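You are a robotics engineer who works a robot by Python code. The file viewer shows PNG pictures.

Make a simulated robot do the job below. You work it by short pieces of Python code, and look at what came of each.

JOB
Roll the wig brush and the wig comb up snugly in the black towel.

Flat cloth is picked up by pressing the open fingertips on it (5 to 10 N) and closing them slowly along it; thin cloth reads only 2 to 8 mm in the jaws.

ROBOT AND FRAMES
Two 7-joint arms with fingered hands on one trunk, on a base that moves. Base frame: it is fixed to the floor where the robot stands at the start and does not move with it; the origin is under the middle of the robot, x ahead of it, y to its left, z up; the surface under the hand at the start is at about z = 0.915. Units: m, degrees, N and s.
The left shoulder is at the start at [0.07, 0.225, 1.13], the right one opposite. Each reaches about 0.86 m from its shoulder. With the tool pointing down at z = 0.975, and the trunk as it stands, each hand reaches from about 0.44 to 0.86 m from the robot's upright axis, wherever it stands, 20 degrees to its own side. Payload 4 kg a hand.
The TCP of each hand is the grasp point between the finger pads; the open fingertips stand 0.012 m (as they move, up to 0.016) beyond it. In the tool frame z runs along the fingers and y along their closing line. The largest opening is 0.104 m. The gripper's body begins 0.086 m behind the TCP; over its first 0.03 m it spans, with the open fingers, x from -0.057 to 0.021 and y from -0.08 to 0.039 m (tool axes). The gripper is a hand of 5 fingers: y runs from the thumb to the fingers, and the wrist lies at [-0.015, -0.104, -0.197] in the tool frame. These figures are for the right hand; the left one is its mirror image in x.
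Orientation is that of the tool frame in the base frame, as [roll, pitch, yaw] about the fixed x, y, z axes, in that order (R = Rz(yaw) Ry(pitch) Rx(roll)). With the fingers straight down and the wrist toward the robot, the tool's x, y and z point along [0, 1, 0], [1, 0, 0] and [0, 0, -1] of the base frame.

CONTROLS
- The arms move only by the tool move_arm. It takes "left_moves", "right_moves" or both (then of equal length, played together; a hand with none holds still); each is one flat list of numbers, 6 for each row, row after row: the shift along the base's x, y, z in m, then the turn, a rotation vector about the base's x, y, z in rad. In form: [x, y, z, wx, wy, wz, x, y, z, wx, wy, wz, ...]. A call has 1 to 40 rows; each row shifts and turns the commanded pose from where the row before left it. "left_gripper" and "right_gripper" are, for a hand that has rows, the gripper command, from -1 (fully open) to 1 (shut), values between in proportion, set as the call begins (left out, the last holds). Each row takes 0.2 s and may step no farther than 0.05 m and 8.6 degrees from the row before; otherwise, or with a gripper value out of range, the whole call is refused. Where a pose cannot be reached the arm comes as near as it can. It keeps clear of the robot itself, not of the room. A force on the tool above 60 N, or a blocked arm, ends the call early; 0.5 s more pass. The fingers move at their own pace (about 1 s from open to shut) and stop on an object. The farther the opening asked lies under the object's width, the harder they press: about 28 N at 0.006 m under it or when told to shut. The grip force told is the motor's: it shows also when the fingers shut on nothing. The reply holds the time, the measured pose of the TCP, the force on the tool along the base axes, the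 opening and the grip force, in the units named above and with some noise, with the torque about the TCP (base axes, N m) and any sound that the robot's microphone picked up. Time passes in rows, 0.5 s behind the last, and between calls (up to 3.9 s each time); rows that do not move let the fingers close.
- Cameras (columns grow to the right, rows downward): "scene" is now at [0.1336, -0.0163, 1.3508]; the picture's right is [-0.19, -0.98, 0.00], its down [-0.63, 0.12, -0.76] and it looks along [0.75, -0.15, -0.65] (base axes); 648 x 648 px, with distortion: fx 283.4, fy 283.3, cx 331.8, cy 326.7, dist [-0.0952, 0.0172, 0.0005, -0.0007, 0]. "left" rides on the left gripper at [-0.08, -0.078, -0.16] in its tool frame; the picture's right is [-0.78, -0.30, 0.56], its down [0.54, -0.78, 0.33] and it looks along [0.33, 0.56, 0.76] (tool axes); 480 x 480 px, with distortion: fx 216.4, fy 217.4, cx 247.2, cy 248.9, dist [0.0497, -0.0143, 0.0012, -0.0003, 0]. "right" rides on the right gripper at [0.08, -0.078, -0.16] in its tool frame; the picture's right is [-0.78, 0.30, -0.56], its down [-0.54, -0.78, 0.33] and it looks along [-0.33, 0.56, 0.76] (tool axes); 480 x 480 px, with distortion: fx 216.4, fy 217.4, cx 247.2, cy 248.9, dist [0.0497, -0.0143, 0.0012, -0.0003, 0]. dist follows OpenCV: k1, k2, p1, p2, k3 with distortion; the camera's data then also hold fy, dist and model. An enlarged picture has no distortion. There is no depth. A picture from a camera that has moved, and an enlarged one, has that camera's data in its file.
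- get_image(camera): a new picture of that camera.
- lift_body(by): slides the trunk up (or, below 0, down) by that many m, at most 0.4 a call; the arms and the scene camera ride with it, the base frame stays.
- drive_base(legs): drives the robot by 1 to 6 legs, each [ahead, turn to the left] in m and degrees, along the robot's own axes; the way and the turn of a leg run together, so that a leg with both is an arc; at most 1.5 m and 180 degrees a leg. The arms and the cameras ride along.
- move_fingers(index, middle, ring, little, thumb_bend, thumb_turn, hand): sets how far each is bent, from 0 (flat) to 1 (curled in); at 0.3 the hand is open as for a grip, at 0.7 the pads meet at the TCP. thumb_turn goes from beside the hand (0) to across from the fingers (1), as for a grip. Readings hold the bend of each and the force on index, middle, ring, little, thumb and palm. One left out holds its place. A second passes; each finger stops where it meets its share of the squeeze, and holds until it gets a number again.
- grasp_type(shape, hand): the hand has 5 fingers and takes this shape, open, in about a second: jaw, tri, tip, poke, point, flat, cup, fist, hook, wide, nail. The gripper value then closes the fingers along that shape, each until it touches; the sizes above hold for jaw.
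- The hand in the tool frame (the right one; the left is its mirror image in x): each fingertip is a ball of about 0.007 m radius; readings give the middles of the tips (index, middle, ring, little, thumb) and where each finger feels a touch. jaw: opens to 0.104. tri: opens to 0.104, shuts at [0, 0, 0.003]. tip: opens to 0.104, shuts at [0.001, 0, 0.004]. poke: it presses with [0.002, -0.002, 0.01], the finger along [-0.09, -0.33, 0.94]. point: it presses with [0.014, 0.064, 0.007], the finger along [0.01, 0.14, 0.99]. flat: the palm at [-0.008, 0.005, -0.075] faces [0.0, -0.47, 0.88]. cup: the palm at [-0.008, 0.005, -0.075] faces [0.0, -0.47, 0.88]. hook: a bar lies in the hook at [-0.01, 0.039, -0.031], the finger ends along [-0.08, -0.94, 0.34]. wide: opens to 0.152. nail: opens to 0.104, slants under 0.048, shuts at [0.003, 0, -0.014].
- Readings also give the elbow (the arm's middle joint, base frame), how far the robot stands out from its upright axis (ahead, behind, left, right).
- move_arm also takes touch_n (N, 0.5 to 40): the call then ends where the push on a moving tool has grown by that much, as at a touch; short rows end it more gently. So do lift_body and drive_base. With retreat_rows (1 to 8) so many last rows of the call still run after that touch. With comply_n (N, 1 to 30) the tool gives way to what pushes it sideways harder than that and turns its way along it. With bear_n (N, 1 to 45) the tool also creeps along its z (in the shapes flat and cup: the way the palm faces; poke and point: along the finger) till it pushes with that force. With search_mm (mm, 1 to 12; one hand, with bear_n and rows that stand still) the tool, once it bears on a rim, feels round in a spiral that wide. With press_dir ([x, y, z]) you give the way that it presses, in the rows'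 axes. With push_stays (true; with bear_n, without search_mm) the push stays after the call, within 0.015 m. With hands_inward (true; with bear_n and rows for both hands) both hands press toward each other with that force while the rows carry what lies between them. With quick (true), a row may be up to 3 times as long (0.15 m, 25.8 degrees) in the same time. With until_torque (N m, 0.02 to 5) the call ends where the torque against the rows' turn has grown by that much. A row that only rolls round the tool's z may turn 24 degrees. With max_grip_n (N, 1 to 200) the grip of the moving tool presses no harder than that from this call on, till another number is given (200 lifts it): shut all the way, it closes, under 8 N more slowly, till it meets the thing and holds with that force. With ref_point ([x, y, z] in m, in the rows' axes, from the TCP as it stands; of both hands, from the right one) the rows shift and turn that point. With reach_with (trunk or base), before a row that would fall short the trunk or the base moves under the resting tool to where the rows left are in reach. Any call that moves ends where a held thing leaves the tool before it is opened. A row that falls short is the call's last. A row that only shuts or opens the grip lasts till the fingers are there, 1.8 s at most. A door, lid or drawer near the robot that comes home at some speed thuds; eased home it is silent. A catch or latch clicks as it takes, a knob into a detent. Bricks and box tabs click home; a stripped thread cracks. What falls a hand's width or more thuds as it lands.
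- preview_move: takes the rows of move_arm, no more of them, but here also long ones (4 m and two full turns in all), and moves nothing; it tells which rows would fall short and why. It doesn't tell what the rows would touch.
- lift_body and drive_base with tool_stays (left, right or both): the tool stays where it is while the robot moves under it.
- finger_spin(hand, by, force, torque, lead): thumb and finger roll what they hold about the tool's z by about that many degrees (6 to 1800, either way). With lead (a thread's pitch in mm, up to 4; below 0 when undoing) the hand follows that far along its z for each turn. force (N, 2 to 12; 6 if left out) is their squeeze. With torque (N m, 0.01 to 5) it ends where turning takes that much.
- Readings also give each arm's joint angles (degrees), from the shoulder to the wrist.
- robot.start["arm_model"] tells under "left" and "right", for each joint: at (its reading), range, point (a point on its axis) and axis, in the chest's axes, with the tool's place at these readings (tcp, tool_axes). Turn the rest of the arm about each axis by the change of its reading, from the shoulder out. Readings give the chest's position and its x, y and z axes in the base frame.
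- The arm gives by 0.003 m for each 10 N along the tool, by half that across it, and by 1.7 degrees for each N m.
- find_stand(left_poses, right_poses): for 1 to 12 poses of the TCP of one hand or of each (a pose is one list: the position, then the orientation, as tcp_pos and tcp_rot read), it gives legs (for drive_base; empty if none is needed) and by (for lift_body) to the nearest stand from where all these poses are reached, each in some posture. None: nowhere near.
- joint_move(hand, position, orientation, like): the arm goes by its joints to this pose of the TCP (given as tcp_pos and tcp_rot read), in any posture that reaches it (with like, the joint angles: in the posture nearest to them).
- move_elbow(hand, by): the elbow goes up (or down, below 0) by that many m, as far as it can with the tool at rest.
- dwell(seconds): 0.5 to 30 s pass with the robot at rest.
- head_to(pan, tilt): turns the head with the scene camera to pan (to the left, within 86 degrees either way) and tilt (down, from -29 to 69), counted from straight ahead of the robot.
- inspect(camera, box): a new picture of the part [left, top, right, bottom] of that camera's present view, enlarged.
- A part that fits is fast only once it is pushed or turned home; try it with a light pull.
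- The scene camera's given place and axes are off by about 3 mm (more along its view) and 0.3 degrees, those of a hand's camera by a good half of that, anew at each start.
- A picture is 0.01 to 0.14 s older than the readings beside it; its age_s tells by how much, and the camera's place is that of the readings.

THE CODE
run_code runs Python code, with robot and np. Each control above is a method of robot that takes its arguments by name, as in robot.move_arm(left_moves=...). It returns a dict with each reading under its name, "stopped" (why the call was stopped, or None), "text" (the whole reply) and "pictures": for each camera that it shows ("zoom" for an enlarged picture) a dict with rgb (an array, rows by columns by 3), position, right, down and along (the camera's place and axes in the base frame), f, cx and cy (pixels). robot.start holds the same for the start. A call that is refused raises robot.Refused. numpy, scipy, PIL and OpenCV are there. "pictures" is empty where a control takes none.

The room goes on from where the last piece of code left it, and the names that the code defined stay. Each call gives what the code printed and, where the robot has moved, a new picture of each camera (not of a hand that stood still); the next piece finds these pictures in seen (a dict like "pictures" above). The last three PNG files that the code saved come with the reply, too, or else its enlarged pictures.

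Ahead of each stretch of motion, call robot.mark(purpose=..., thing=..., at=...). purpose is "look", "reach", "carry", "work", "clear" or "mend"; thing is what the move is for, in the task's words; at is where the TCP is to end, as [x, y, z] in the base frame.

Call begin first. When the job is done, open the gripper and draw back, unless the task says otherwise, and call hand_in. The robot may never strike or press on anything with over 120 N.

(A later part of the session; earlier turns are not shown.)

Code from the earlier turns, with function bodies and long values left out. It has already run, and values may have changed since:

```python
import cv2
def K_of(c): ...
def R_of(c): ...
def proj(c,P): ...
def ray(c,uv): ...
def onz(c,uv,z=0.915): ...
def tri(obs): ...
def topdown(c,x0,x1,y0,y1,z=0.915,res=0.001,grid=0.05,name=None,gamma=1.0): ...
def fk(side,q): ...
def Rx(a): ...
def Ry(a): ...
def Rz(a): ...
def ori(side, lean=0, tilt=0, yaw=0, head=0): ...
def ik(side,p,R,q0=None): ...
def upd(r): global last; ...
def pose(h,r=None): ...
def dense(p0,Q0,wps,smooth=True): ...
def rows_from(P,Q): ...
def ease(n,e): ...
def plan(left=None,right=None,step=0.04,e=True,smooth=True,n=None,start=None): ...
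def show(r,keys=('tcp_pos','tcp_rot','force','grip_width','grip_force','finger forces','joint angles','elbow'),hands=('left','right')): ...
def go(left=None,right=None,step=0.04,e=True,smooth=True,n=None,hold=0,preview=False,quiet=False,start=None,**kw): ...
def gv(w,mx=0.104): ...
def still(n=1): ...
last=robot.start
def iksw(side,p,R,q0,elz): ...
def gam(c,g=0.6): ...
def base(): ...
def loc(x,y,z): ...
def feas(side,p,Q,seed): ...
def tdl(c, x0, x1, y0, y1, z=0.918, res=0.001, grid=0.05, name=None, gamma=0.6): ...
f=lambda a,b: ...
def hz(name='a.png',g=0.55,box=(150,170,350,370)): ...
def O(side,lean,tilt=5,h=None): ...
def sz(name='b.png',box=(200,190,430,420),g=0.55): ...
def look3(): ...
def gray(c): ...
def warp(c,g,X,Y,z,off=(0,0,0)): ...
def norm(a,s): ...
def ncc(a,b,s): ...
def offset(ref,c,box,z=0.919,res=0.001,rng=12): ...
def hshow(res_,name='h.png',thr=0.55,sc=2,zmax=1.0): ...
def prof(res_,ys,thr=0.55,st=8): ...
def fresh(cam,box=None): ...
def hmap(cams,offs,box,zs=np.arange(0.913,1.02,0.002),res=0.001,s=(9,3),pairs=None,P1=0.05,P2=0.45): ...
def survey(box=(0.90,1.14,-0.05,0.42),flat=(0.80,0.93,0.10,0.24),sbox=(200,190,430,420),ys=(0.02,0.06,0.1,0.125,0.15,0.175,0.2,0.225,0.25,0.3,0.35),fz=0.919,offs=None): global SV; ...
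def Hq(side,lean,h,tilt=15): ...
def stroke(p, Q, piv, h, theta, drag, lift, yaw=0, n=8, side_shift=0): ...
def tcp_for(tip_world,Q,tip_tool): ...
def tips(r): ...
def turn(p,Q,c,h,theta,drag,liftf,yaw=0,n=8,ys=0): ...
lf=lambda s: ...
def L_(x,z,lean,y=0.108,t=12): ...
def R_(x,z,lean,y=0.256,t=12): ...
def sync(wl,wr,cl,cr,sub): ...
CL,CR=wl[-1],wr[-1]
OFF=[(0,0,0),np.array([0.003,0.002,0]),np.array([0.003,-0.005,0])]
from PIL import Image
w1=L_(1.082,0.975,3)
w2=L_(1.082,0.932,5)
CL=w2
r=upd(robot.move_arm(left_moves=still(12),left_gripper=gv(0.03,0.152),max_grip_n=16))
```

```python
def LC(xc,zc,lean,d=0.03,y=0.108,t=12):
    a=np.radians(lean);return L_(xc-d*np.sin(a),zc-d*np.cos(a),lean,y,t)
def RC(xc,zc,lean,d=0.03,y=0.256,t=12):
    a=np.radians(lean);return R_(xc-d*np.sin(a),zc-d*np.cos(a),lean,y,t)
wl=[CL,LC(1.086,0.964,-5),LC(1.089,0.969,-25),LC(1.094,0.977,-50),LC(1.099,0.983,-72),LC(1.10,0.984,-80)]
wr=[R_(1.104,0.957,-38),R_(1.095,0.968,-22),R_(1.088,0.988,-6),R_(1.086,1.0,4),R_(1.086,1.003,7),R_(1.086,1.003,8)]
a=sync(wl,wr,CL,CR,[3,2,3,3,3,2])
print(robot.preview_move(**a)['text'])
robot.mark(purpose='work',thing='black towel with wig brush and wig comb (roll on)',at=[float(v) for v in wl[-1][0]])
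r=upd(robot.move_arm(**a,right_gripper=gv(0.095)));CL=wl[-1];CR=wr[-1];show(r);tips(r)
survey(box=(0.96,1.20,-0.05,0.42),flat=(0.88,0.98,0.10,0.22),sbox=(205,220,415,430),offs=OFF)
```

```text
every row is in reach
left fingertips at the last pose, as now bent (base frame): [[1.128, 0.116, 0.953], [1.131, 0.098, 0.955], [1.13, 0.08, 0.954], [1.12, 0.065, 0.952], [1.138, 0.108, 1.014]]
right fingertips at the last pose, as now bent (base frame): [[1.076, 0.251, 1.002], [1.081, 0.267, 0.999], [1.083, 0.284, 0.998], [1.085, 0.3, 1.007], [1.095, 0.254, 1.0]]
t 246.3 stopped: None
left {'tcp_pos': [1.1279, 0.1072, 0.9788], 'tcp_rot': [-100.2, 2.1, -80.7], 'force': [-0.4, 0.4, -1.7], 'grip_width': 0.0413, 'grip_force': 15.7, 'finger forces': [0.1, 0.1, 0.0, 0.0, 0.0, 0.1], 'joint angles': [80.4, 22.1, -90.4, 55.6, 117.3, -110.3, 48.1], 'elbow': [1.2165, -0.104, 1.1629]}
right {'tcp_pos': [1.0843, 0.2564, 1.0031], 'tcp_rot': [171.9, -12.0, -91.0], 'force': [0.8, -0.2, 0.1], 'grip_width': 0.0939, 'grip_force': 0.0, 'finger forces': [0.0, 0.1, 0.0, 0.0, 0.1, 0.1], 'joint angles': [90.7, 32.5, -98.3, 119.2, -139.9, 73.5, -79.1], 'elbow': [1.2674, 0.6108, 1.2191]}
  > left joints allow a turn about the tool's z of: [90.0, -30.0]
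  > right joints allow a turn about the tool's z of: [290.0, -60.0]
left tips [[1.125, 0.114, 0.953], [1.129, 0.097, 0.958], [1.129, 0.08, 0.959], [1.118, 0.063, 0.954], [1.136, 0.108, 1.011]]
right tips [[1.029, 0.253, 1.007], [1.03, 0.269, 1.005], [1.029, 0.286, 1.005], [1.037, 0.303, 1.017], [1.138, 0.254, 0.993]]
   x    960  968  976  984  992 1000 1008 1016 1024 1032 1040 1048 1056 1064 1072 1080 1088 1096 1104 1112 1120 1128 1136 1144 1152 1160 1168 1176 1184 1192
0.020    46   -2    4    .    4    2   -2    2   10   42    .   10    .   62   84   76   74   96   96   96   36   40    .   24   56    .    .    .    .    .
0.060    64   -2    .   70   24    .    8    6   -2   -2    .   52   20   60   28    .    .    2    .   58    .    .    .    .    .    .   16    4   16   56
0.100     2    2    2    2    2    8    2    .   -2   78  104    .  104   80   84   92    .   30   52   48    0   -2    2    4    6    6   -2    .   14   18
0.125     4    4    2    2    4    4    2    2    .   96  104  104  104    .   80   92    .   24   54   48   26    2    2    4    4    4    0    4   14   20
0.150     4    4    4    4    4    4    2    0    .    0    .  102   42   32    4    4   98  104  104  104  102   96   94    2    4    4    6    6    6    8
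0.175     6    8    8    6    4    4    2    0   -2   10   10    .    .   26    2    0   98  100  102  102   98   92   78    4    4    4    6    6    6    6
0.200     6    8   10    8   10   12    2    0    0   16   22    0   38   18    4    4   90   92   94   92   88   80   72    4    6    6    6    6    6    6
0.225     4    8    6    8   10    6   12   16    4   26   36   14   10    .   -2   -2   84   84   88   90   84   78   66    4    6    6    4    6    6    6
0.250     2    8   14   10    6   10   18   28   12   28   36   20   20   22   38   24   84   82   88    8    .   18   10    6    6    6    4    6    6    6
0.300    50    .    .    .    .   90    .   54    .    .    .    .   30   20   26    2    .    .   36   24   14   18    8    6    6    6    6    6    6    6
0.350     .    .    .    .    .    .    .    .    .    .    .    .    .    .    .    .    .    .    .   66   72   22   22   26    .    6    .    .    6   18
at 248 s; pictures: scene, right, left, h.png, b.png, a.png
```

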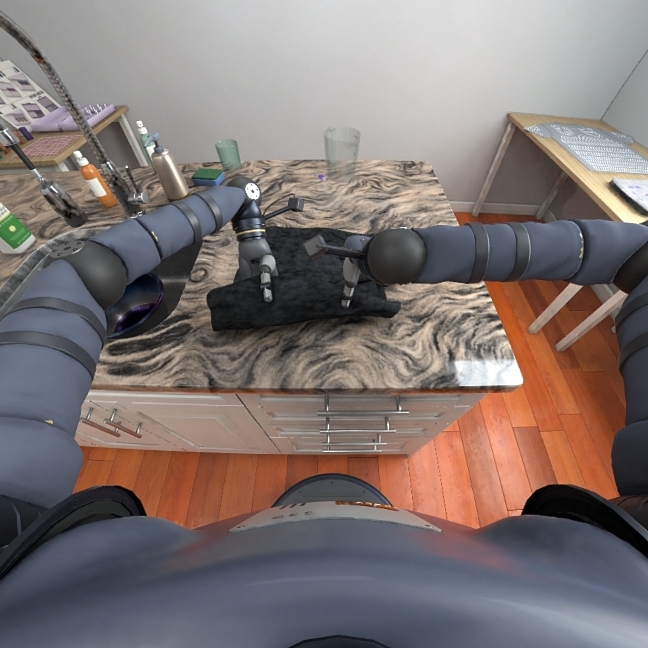

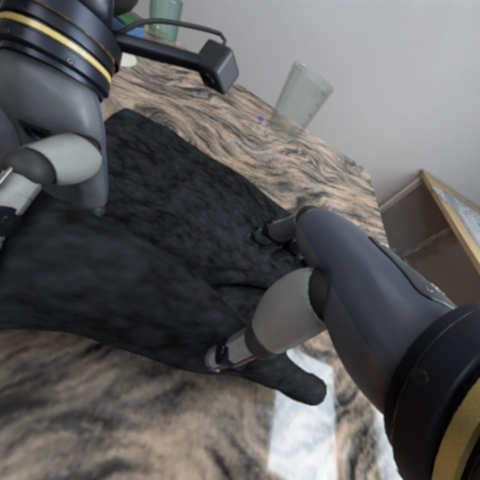

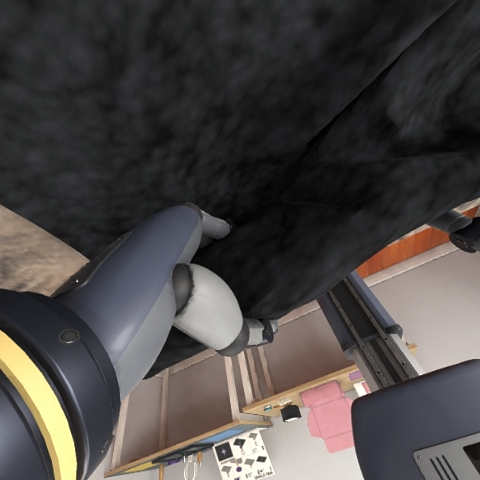

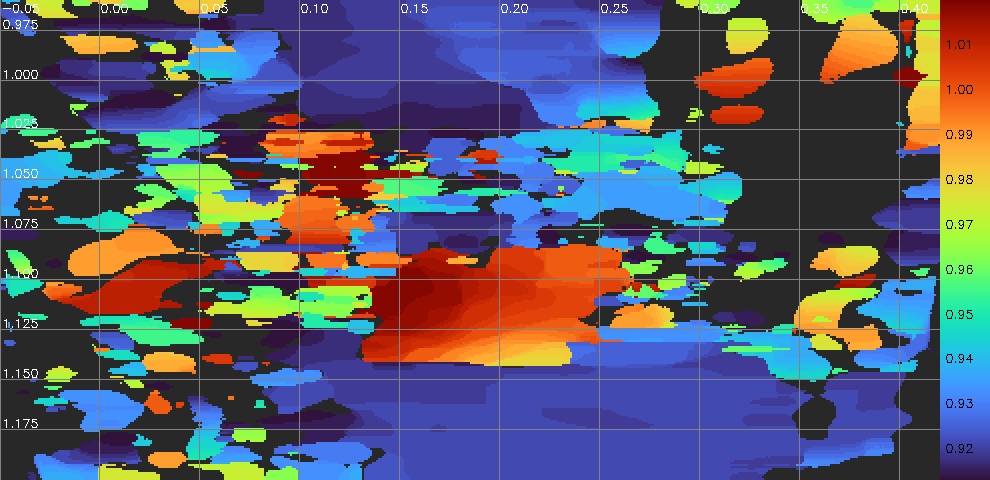

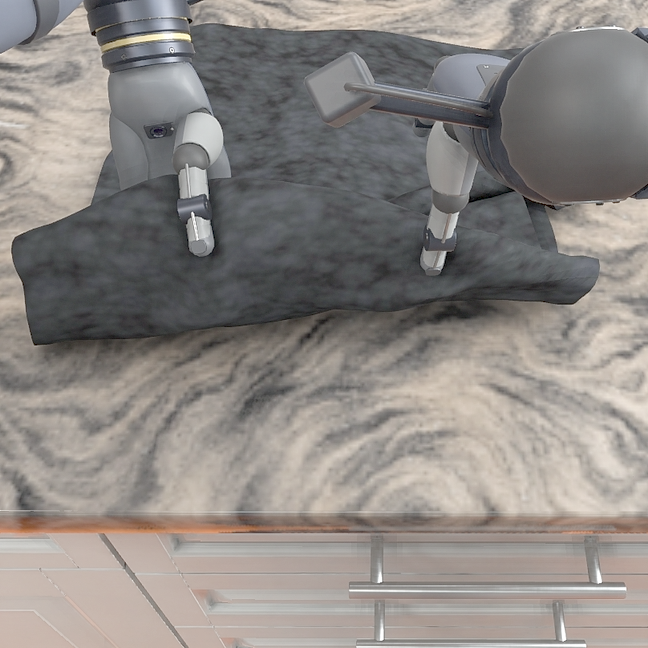

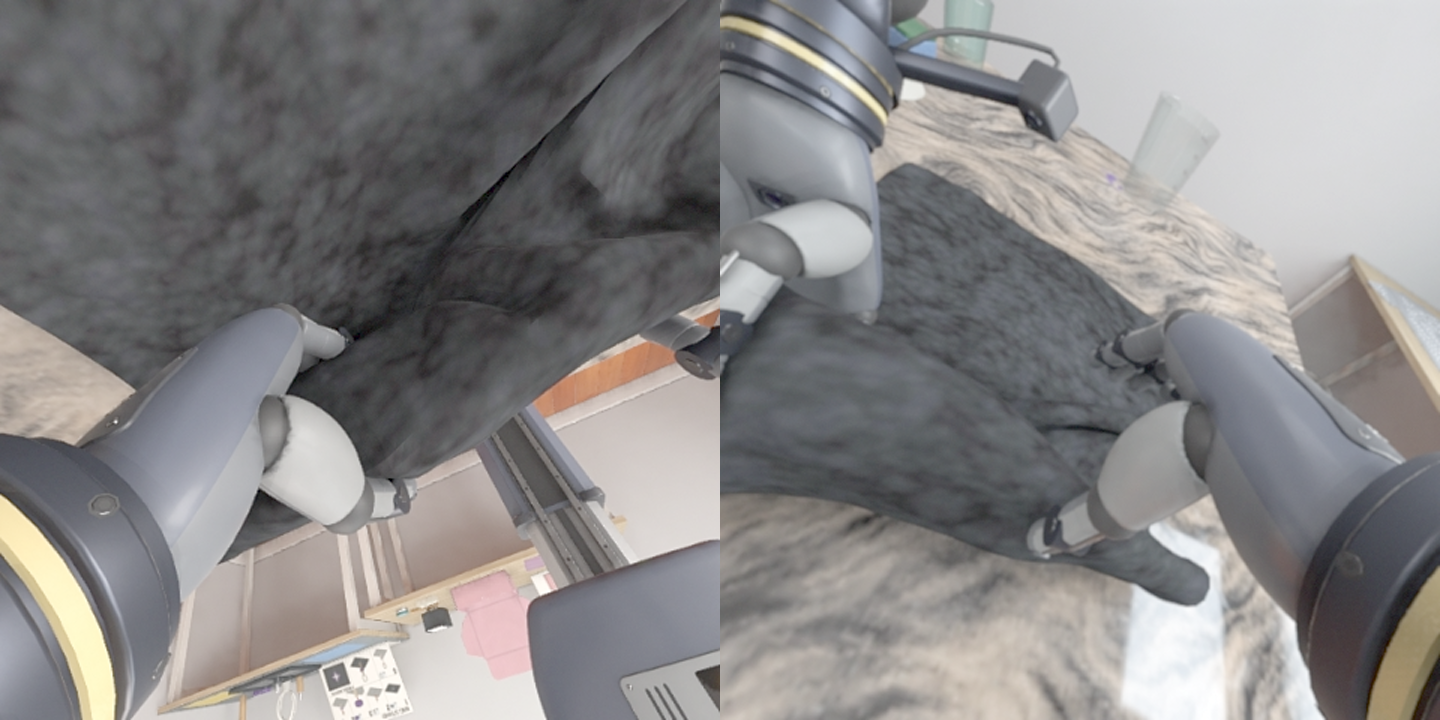

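```python
a=fresh('left',(240,0,480,240));b=fresh('right',(120,170,360,410))
Image.fromarray(np.hstack([cv2.resize(gam(c,0.45),(800,800),interpolation=cv2.INTER_CUBIC) for c in (a,b)])).save('a.png')
z=sz('b.png',box=(300,230,420,350),g=0.45)
```

```text
at 251 s; pictures: a.png, b.png
```

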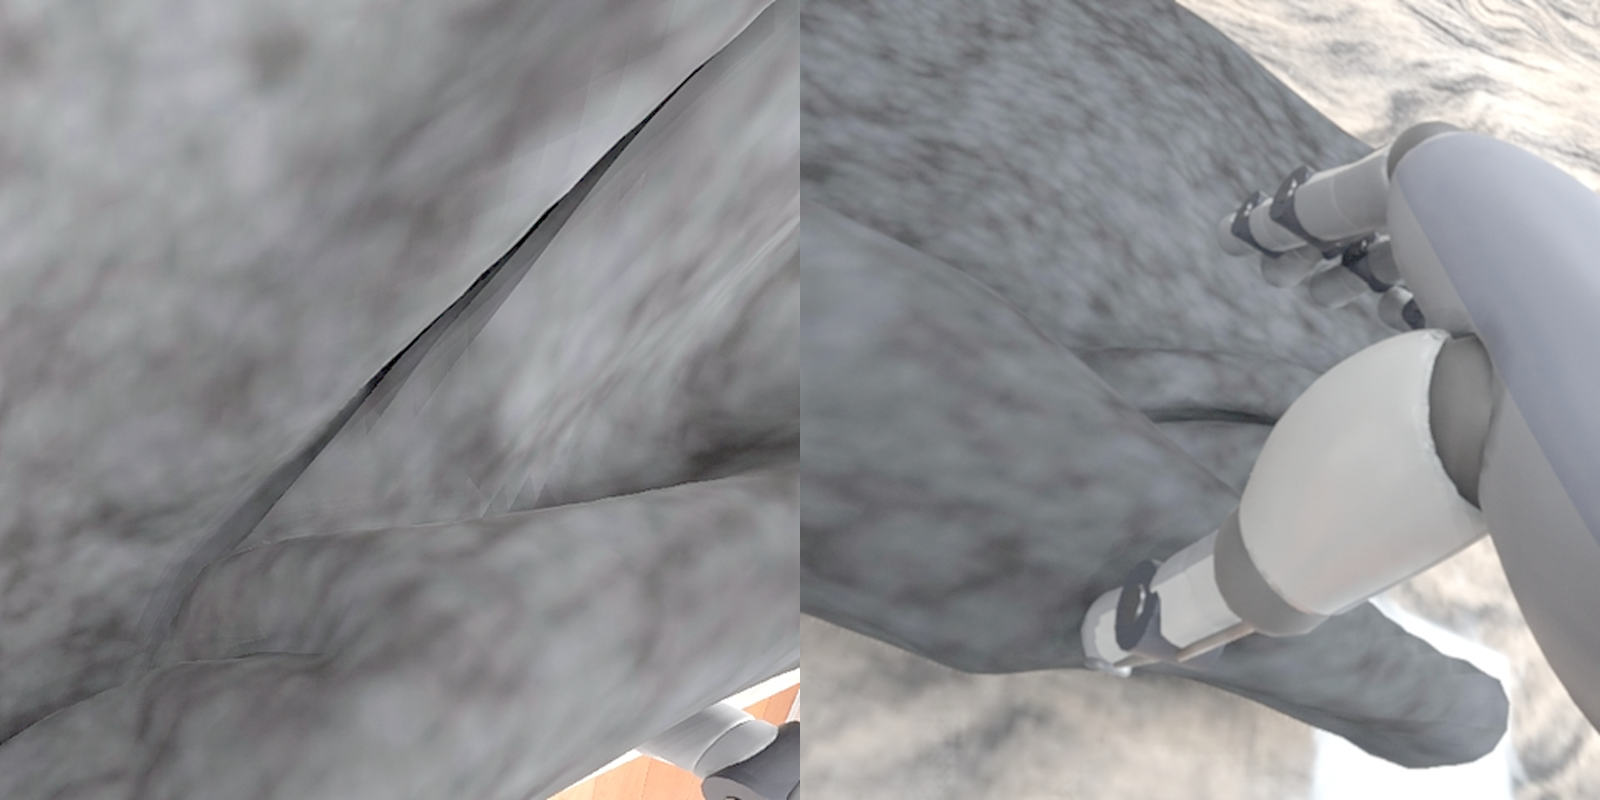

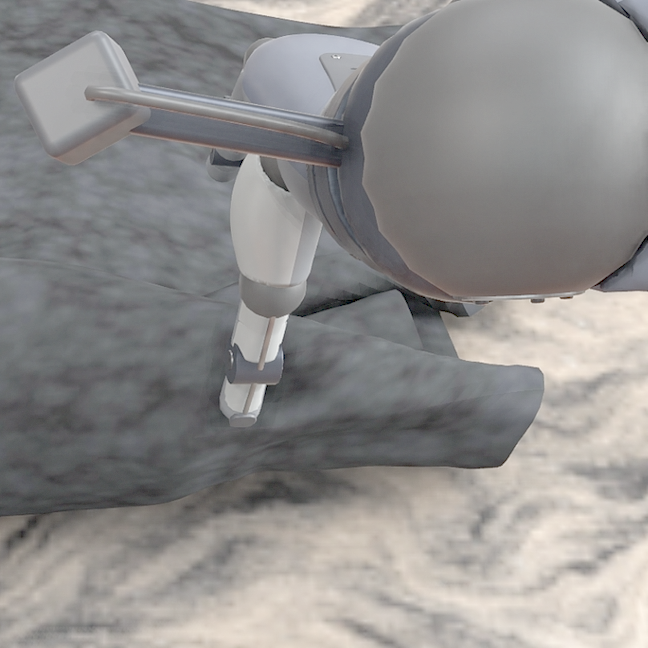

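```python
z=fresh('scene',(200,200,420,420));l=fresh('left');r_=fresh('right')
Image.fromarray(np.hstack([tdl(c,0.8,1.2,-0.06,0.44,z=0.925,res=0.0008,gamma=0.5) for c in (z,l,r_)])).save('a.png')
hm=hmap([z,l,r_],OFF,(0.86,1.12,0.0,0.42),zs=np.arange(0.911,0.975,0.002),s=(6,4));hshow(hm,thr=0.45,zmax=0.97);prof(hm,(0.1,0.15,0.2,0.225,0.25,0.275,0.3,0.325),thr=0.45)
print(l['position'],r_['position'])
```

```text
x    860  868  876  884  892  900  908  916  924  932  940  948  956  964  972  980  988  996 1004 1012 1020 1028 1036 1044 1052 1060 1068 1076 1084 1092 1100 1108 1116
0.100    12   16   16   16   14   16   14   18   14   18   -2    4    4    2    2    2    .    2    .    4    .   34   48   48    .    .   56    .   42   16    2   34   34
0.150    22   24   22   22   14   18   18   12   16   18    8   10    8    6    4    4    4    4    2    2    2   16    6   56   28    2   14   12   12   54   46   58   34
0.200    42    0    4   12   16   22   30   -4   -2    4    6    8    8    8    8    8   10   12    2    2    2   26   28   30   34   34   34    .    .   52   54   54    .
0.225    12   18   24   30   36   40   -4   -2    0    2    4    8    8    8    6    8   10    8    8    2    2   28   28   38   40   16   18   18    2    4    2    0    .
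0.250     6   10   16   24   30    6    .   -4   -4   -2    4   10    0    4    8    8   10    8   10   12    .   26   26   40   40   20   -4   -4   -4   -4   -2    .   22
0.275    26    .    .    .    .    .    .    .    .    .    .    .   -4    2   12    .    .    .   22   30   40   34   28   22   20   20    .   24   44   44    .   38   42
0.300     .    .    .    .    .    .    .    .    .    .    .    .    .    .    .    .    .   22    .    .   56    .    .   26   28   14   16   22   20   22   22    .   14
0.325    40    .    .    .    .    .    .    .   50   54   56   58    .    .   58    .    .    .    .    .    .    .    .    .    .    .   -2    2   10    .   14    4    .
[0.975 0.161 1.087] [1.185 0.206 1.165]
at 251 s; pictures: a.png, h.png
```

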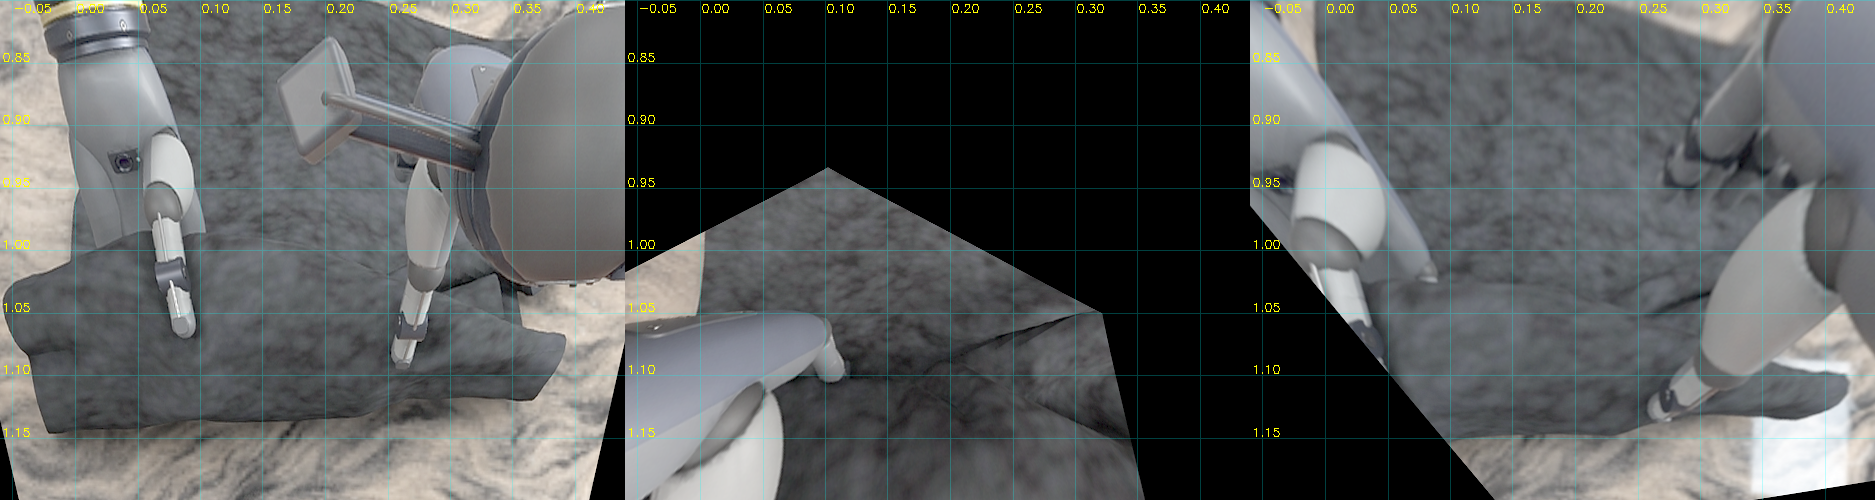

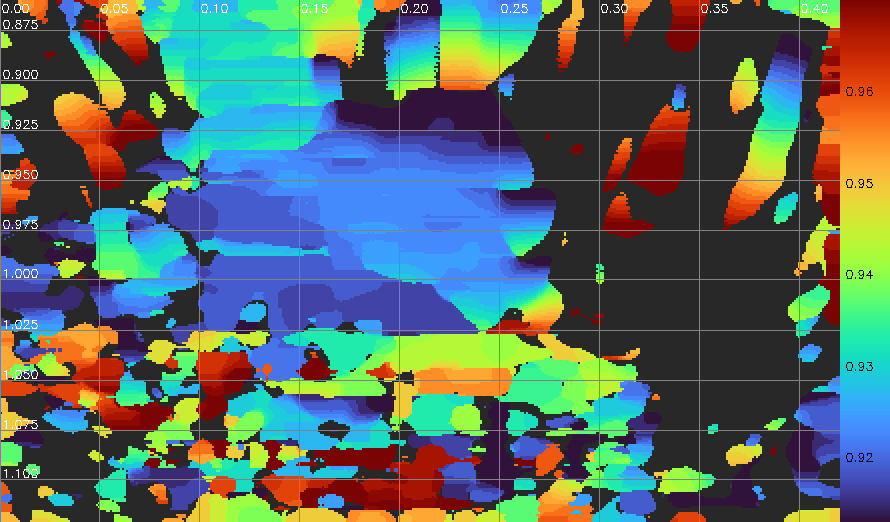

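```python
w=R_(1.104,0.976,8,y=0.252)
robot.mark(purpose='reach',thing='towel roll (at the brush handle)',at=[float(v) for v in w[0]])
r=go(right=[R_(1.102,0.996,8,y=0.253),w],start={'right':CR},step=0.015,quiet=True);CR=w
r=upd(robot.move_arm(right_moves=still(8),right_gripper=1,max_grip_n=25));show(r);tips(r);print(r['right_fingertips'],r['right_bend'])
hz('a.png',0.5,box=(120,150,400,430));z=sz('b.png',box=(200,200,420,420),g=0.5)
```

```text
t 256.6 stopped: None
left {'tcp_pos': [1.1278, 0.1067, 0.9787], 'tcp_rot': [-100.3, 2.4, -81.0], 'force': [2.0, -1.8, -1.6], 'grip_width': 0.0372, 'grip_force': 16.0, 'finger forces': [0.0, 0.0, 0.0, 0.1, 0.1, 0.0], 'joint angles': [80.4, 22.0, -90.3, 55.3, 117.2, -110.5, 47.6], 'elbow': [1.2165, -0.104, 1.1629]}
right {'tcp_pos': [1.1038, 0.2518, 0.9756], 'tcp_rot': [171.9, -12.0, -91.0], 'force': [-1.0, 1.4, 0.0], 'grip_width': 0.0045, 'grip_force': 22.1, 'finger forces': [0.1, 0.0, 0.0, 0.1, 0.0, 0.0], 'joint angles': [87.5, 31.7, -100.4, 121.4, -145.0, 75.1, -75.4], 'elbow': [1.2655, 0.6045, 1.2002]}
  > right joints allow a turn about the tool's z of: [290.0, -70.0]
left tips [[1.126, 0.114, 0.955], [1.129, 0.096, 0.961], [1.128, 0.079, 0.963], [1.12, 0.064, 0.962], [1.136, 0.107, 1.011]]
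right tips [[1.098, 0.244, 0.973], [1.103, 0.262, 0.97], [1.104, 0.28, 0.969], [1.101, 0.297, 0.979], [1.128, 0.251, 0.969]]
[[0.0073, 0.0047, 0.0045], [-0.0107, 0.0004, 0.0035], [-0.0288, -0.0001, 0.001], [-0.0433, 0.0051, -0.0124], [-0.0008, -0.0251, 0.0033]] [0.69, 0.71, 0.71, 0.71, 0.58, 1.0]
at 259 s; pictures: scene, right, left, a.png, b.png
```

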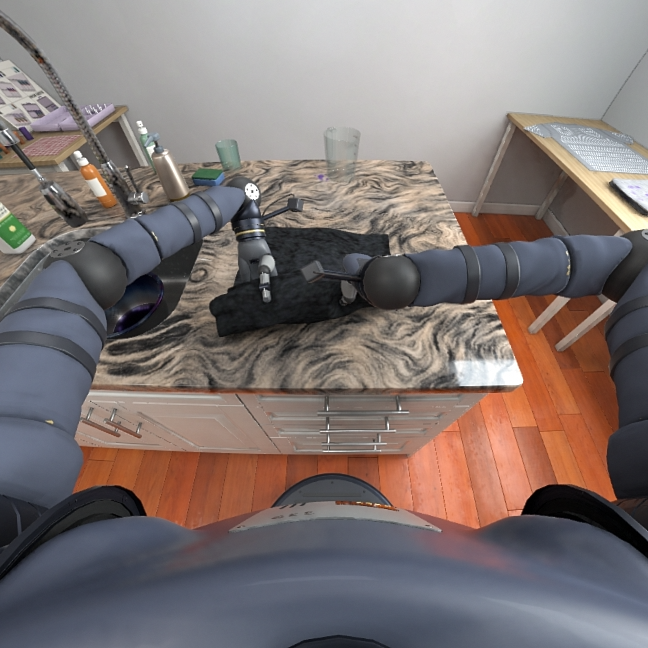

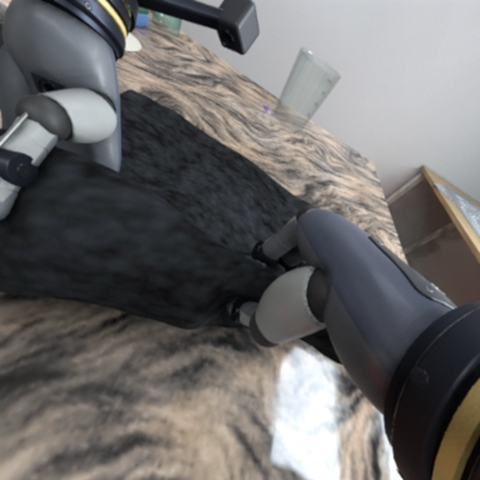

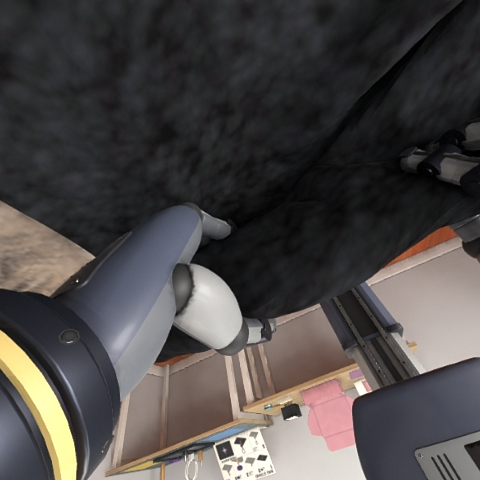

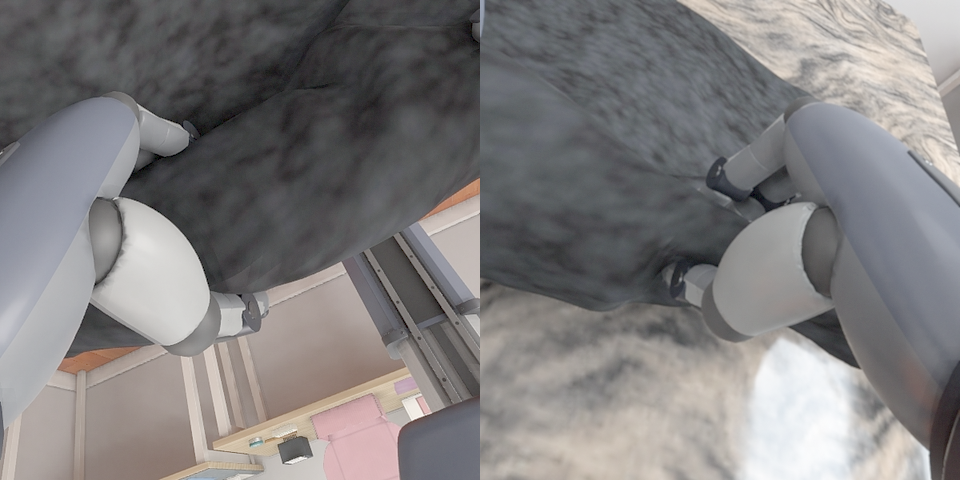

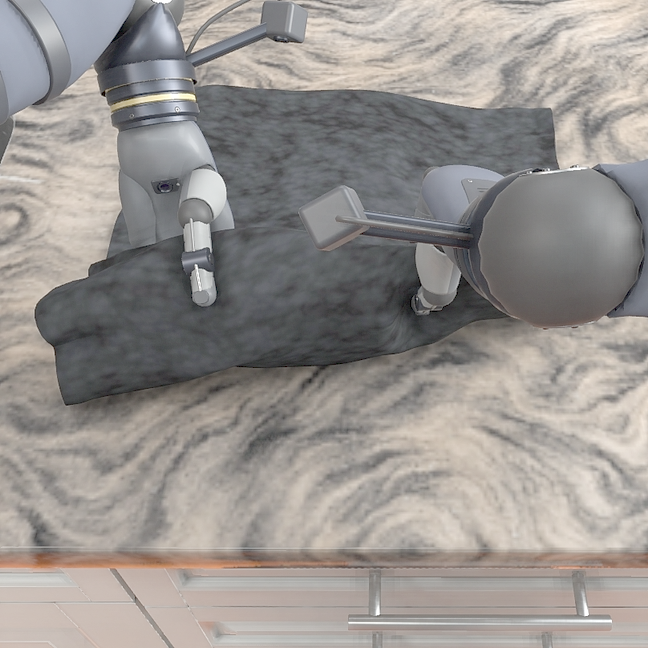

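```python
def RH(xc,zc,lean,off=(-0.010,-0.008),l0=8,y=0.252):
    f=np.radians(l0-lean);ox=off[0]*np.cos(f)-off[1]*np.sin(f);oz=off[0]*np.sin(f)+off[1]*np.cos(f)
    return R_(xc+ox,zc+oz,lean,y)
wl1=[L_(1.128,0.983,-80),L_(1.092,0.982,-66,y=0.105)]
wr1=[RH(1.114,0.984,0),RH(1.114,0.979,-20)]
wl2=[L_(1.075,0.982,-44,y=0.101),L_(1.08,0.995,-14,y=0.102),L_(1.092,1.003,10,y=0.106)]
wr2=[RH(1.113,0.970,-40),RH(1.112,0.963,-57),RH(1.112,0.961,-62)]
a1=sync(wl1,wr1,CL,CR,[2,3]);a2=sync(wl2,wr2,wl1[-1],wr1[-1],[3,4,4])
print(robot.preview_move(left_moves=a1['left_moves']+a2['left_moves'],right_moves=a1['right_moves']+a2['right_moves'])['text'])
robot.mark(purpose='work',thing='black towel with wig brush and wig comb (roll on)',at=[float(v) for v in wr2[-1][0]])
r=upd(robot.move_arm(**a1,left_gripper=gv(0.075,0.152)));show(r)
if not r['stopped']:
    CL,CR=wl1[-1],wr1[-1]
    r=upd(robot.move_arm(**a2,left_gripper=gv(0.125,0.152)));show(r);CL,CR=wl2[-1],wr2[-1]
tips(r);print(r['right_fingertips'])
survey(box=(0.96,1.20,-0.05,0.42),flat=(0.88,0.98,0.10,0.22),sbox=(205,220,415,430),offs=OFF)
```

```text
every row is in reach
left fingertips at the last pose, as now bent (base frame): [[1.07, 0.114, 1.007], [1.075, 0.096, 1.003], [1.075, 0.079, 1.003], [1.074, 0.062, 1.011], [1.124, 0.104, 0.997]]
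right fingertips at the last pose, as now bent (base frame): [[1.116, 0.245, 0.942], [1.122, 0.263, 0.948], [1.123, 0.279, 0.946], [1.112, 0.296, 0.948], [1.125, 0.252, 0.962]]
t 265.6 stopped: None
left {'tcp_pos': [1.0929, 0.1055, 0.9819], 'tcp_rot': [-113.6, 4.9, -81.6], 'force': [0.3, -0.6, 0.1], 'grip_width': 0.0747, 'grip_force': 0.1, 'finger forces': [0.1, 0.0, 0.1, 0.0, 0.1, 0.0], 'joint angles': [84.6, 23.6, -91.1, 58.0, 111.7, -102.2, 45.2], 'elbow': [1.2179, -0.1143, 1.1852]}
right {'tcp_pos': [1.1088, 0.2538, 0.9667], 'tcp_rot': [-159.4, -11.2, -96.7], 'force': [-0.7, -0.7, -1.1], 'grip_width': 0.0006, 'grip_force': 25.0, 'finger forces': [0.0, 0.0, 0.0, 0.0, 0.1, 0.0], 'joint angles': [89.0, 29.5, -94.7, 103.6, -106.7, 71.6, -96.6], 'elbow': [1.2573, 0.5925, 1.2067]}
  > left joints allow a turn about the tool's z of: [90.0, -50.0]
  > right joints allow a turn about the tool's z of: [140.0, -50.0]
t 268.5 stopped: None
left {'tcp_pos': [1.0919, 0.1063, 1.0068], 'tcp_rot': [169.4, 12.0, -94.9], 'force': [-0.5, 0.2, 0.7], 'grip_width': 0.1251, 'grip_force': 0.1, 'finger forces': [0.1, 0.1, 0.1, 0.1, 0.0, 0.0], 'joint angles': [86.3, 53.1, -94.8, 128.8, 36.8, -66.4, 90.8], 'elbow': [1.3067, -0.2536, 1.2028]}
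right {'tcp_pos': [1.1159, 0.2518, 0.9503], 'tcp_rot': [-117.4, -5.3, -103.3], 'force': [-0.5, 0.2, 0.4], 'grip_width': 0.0005, 'grip_force': 25.0, 'finger forces': [0.0, 0.0, 0.1, 0.1, 0.0, 0.0], 'joint angles': [81.8, 14.9, -91.3, 61.7, -71.1, 92.8, -123.8], 'elbow': [1.2324, 0.516, 1.1708]}
  > left joints allow a turn about the tool's z of: [40.0, -100.0]
  > right joints allow a turn about the tool's z of: [50.0, -50.0]
left tips [[1.025, 0.114, 1.024], [1.024, 0.098, 1.02], [1.021, 0.08, 1.019], [1.028, 0.062, 1.035], [1.161, 0.102, 0.998]]
right tips [[1.116, 0.244, 0.943], [1.121, 0.262, 0.948], [1.123, 0.279, 0.947], [1.113, 0.295, 0.948], [1.124, 0.251, 0.962]]
[[0.0071, 0.0057, 0.0053], [-0.0109, -0.0006, 0.0029], [-0.0288, -0.0001, 0.001], [-0.0416, 0.005, -0.0122], [0.0003, -0.0143, 0.0017]]
   x    960  968  976  984  992 1000 1008 1016 1024 1032 1040 1048 1056 1064 1072 1080 1088 1096 1104 1112 1120 1128 1136 1144 1152 1160 1168 1176 1184 1192
0.020     .   70    .    .    .    .    .    .    .    .    .    .    .    .    .   42   48   52   58   56   56   54   52   -2   -2   -2   -2   -2    0    2
0.060    18    .    .    .    .    .   -2    2    .    .   18   22    .   26   26   24    .    4    .    .    .   28    .   -2   -2   -2   -2   -2   -2   -2
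0.100     2   -2   -2    0    6    6    .   12   14    .    .    .   18   32    .   78   58   52   24   14   16    4   -2   -2   -2   -2   -2   -2   -2   -2
0.125    -2   -2    4    6    8   10   14   16    .    .    .   34    2   10   78   80   80   80   74   68   60    6   -2   -2   -2   -2   -2   -2   -2   -2
0.150     0   -2    4    6    6    8   18   20   20   20   14   26   70   74   80   82   84   82   78   70   60   58   -2   -2   -2   -2   -2   -2   -2   -2
0.175     4    4    6    6    6    8    6   14    .   22   12   10    6   66   64   82   82   82   76   74   68   60   -2   -2   -2   -2   -2   -2   -2   -2
0.200     4    4    4    6    6    6    6   14    8   18    .   30    8    .   64   70   70   72   70   72   68   62   -2   -2   -2   -2    0   -2   -2   -2
0.225     4    4    4    4    4    4    4    4    6   34   16   26    .   48   52    .   64   64   68   64   62   42   -2   -2   -2    0    0    0   46    .
0.250     6    4    4    4    4    4    4    6    6   64  100   98   98   98   94   28   86   70   70   52   46   42    6   -2   -2   28   40    .    2    0
0.300    40    .   86   90   24   22   24    2   32   74   36   36   98  104   24   26    .    .    .    .    .   60   60    .   44    .    .    .   90   90
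0.350    32   34   36   34   32   32   30   30   30   32    8    4  104    .    .   56   58    .    .    .   86   86   84    .   32   62   62    .   88    .
at 270 s; pictures: scene, right, left, h.png, b.png, a.png
```

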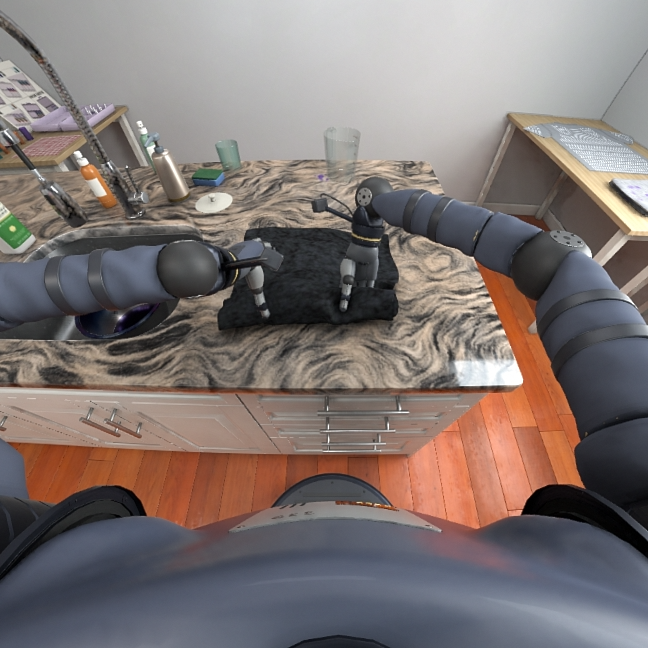

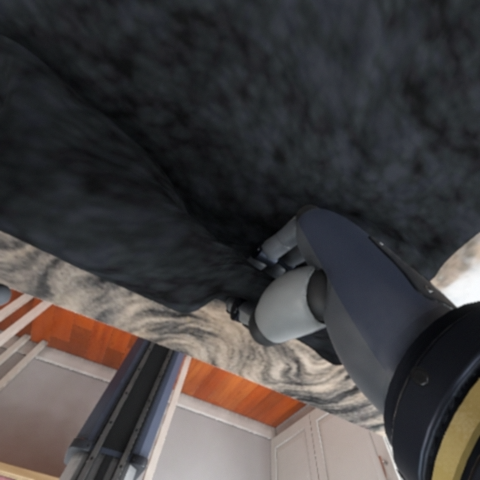

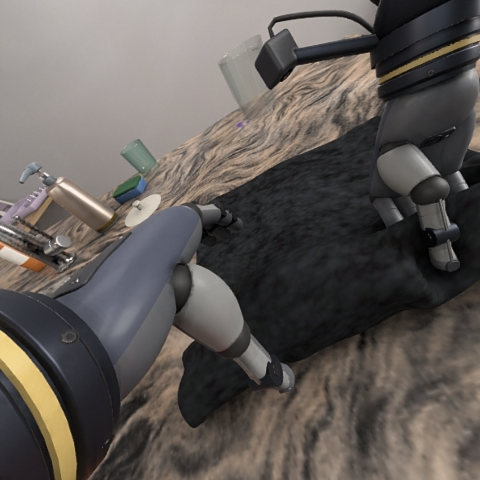

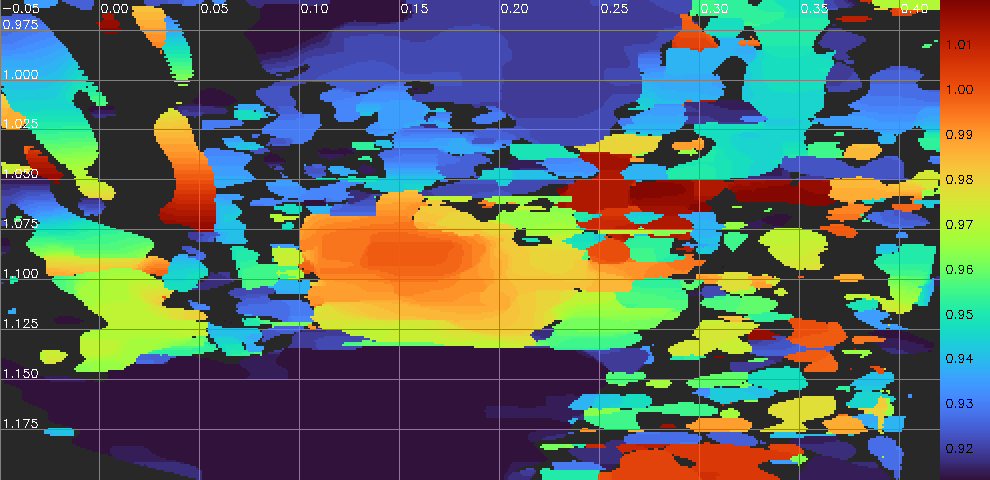

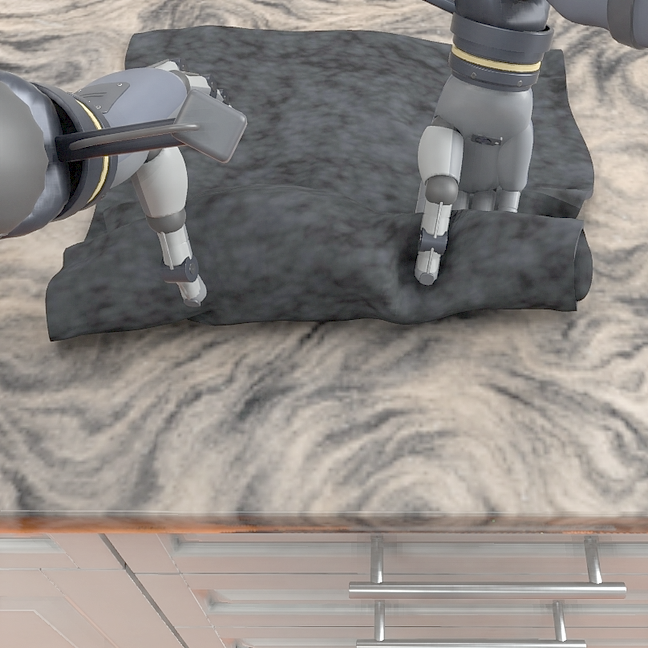

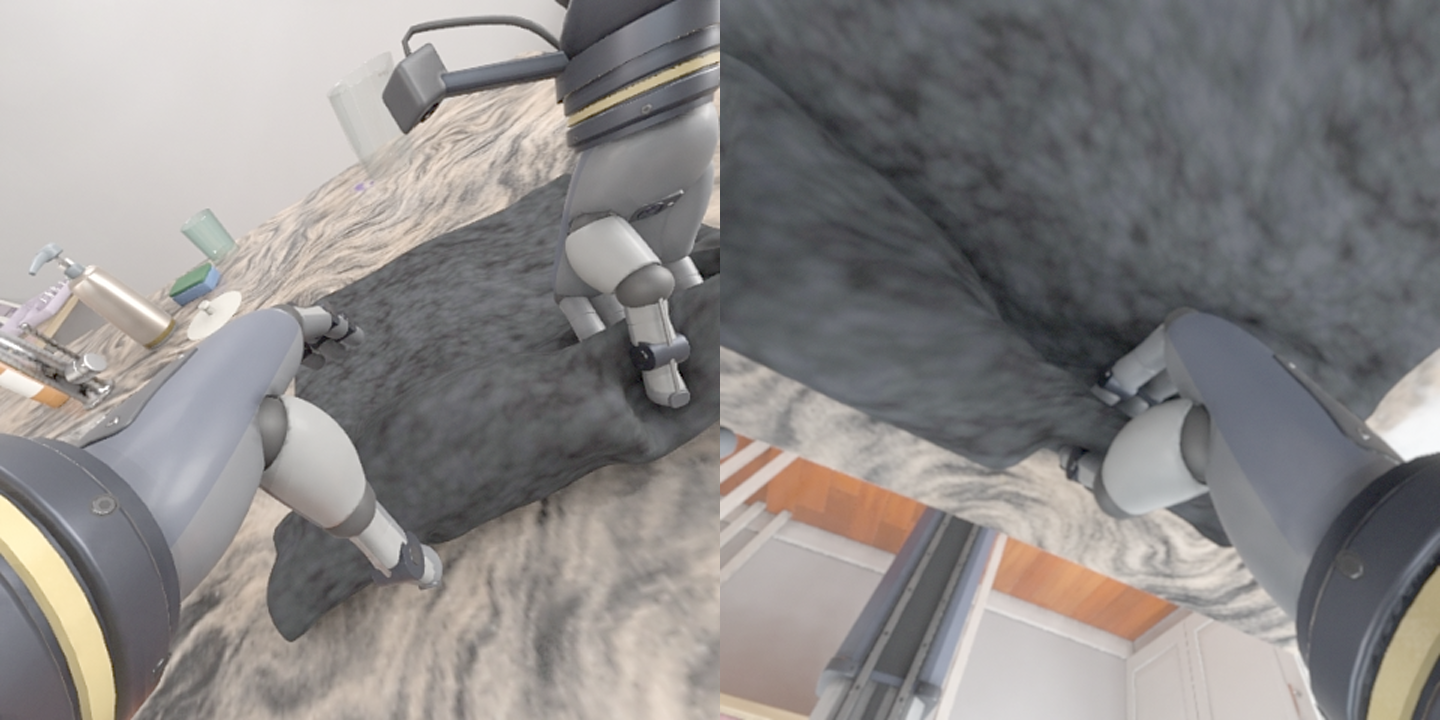

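```python
w1=L_(1.092,0.975,17,y=0.111);w2=L_(1.088,0.946,20,y=0.112)
r=go(left=[w1,w2],start={'left':CL},step=0.016,preview=True)
if 'every row' in r['text']:
    robot.mark(purpose='reach',thing='towel roll (at the brush head)',at=[float(v) for v in w2[0]])
    r=go(left=[w1,w2],start={'left':CL},step=0.018);CL=w2;tips(r)
    r=upd(robot.move_arm(left_moves=still(10),left_gripper=gv(0.035,0.152),max_grip_n=16));show(r);tips(r)
    survey(box=(0.96,1.20,-0.05,0.42),flat=(0.88,0.98,0.10,0.22),sbox=(205,220,415,430),offs=OFF)
```

```text
6 rows every row is in reach
left fingertips at the last pose, as now bent (base frame): [[1.026, 0.12, 0.977], [1.023, 0.104, 0.973], [1.021, 0.086, 0.972], [1.03, 0.067, 0.987], [1.155, 0.108, 0.928]]
t 270.9 stopped: None
left {'tcp_pos': [1.0892, 0.1102, 0.9461], 'tcp_rot': [159.5, 11.3, -96.9], 'force': [0.2, -0.3, -0.1], 'grip_width': 0.1251, 'grip_force': 0.1, 'finger forces': [0.0, 0.0, 0.0, 0.0, 0.0, 0.0], 'joint angles': [75.8, 51.9, -100.2, 128.9, 9.6, -65.5, 101.0], 'elbow': [1.3123, -0.2486, 1.1556]}
  > left joints allow a turn about the tool's z of: [340.0, -90.0]
left tips [[1.027, 0.118, 0.975], [1.024, 0.102, 0.971], [1.022, 0.084, 0.97], [1.031, 0.065, 0.984], [1.156, 0.106, 0.926]]
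right tips [[1.116, 0.245, 0.943], [1.121, 0.262, 0.948], [1.123, 0.279, 0.947], [1.113, 0.295, 0.947], [1.124, 0.251, 0.962]]
t 274.2 stopped: None
left {'tcp_pos': [1.0875, 0.1102, 0.9467], 'tcp_rot': [159.9, 11.5, -96.9], 'force': [-0.3, -1.3, 1.0], 'grip_width': 0.0417, 'grip_force': 15.6, 'finger forces': [5.1, 0.0, 0.0, 0.1, 0.0, 0.0], 'joint angles': [75.8, 52.0, -100.1, 128.8, 10.0, -65.3, 101.0], 'elbow': [1.3128, -0.2482, 1.1539]}
right {'tcp_pos': [1.1153, 0.2524, 0.9491], 'tcp_rot': [-117.6, -5.5, -103.2], 'force': [-0.2, 0.8, -0.2], 'grip_width': 0.0006, 'grip_force': 24.9, 'finger forces': [0.0, 0.0, 0.0, 0.1, 0.0, 0.0], 'joint angles': [82.2, 15.2, -91.1, 62.3, -71.0, 93.0, -123.5], 'elbow': [1.2327, 0.5183, 1.1658]}
  > left joints allow a turn about the tool's z of: [340.0, -90.0]
left tips [[1.06, 0.118, 0.955], [1.068, 0.101, 0.948], [1.068, 0.085, 0.948], [1.067, 0.067, 0.956], [1.119, 0.108, 0.932]]
   touch [[1.064, 0.114, 0.98], None, None, None, None]
right tips [[1.115, 0.246, 0.943], [1.121, 0.262, 0.947], [1.123, 0.28, 0.946], [1.112, 0.296, 0.946], [1.124, 0.251, 0.962]]
   x    960  968  976  984  992 1000 1008 1016 1024 1032 1040 1048 1056 1064 1072 1080 1088 1096 1104 1112 1120 1128 1136 1144 1152 1160 1168 1176 1184 1192
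0.020    34    .   54    .    .    .    .    .    .    .    .   98    .    .  102   28   34   38   44    .   84   88   92    2    4    2    .    .    .    .
0.060     .   94    .    .    .    .   -2    .    0    8   16   34   36   38   20    .    .   -2    .    .    6    6   -2   -2   -2    0   -2    .   10    .
0.100    66    .    .   56    .   36   -2    6   10   20   16    .   30   44   50   50   68   78   68   68   72   -2   -2   -2   -2   -2   -2   -2    0    2
0.125     .   92    4    6    8   -2    0   10   14   22    8   76   84   48   90   14   84   90   92   88   88   -2   -2   -2   -2   -2   -2   -2   -2   -2
0.150    52   54    4    4    6    8   -2   -2    2   38   -2    6   16    .   32   42   92   92   92   88   88   -2   -2   -2   -2   -2   -2   -2   -2   -2
0.175     4    4    4    4    6    6   10   14   14   48   -2   84    .   -2   44   78   76   90   90   86   86   -2   -2   -2   -2   -2   -2   -2   -2   -2
0.200     4    2    4    4    4    4    4    .   12    .   76   28   80   34    .   28    .    .   78   80   78   -2   -2   -2   -2   -2   -2   -2    2    .
0.225     2    2    4    4    4    4    4    4    6   76    4   30   18   30    .   28   32   86   68   56    .   -2   -2   -2   -2   -2   14   16   28   50
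0.250     4    4    4    6   30    8   82    .   -2   76   78   96  102   32   34   30   28   86   66   54   48    .    .    .   44   30   42   90   96   98
0.300    10    .   86   90   94   66    6  102  102    .   70    .  100    .    .   28    .    .    .   44    .    .   62   -2   46    .   42   76   92   92
0.350    38    .   78    .   72   68    .   62   60    .   12    .    .    .    .    .    .    .    .    .    .   90   10   86   32    .   64    .    .    .
at 275 s; pictures: scene, left, h.png, b.png, a.png
```

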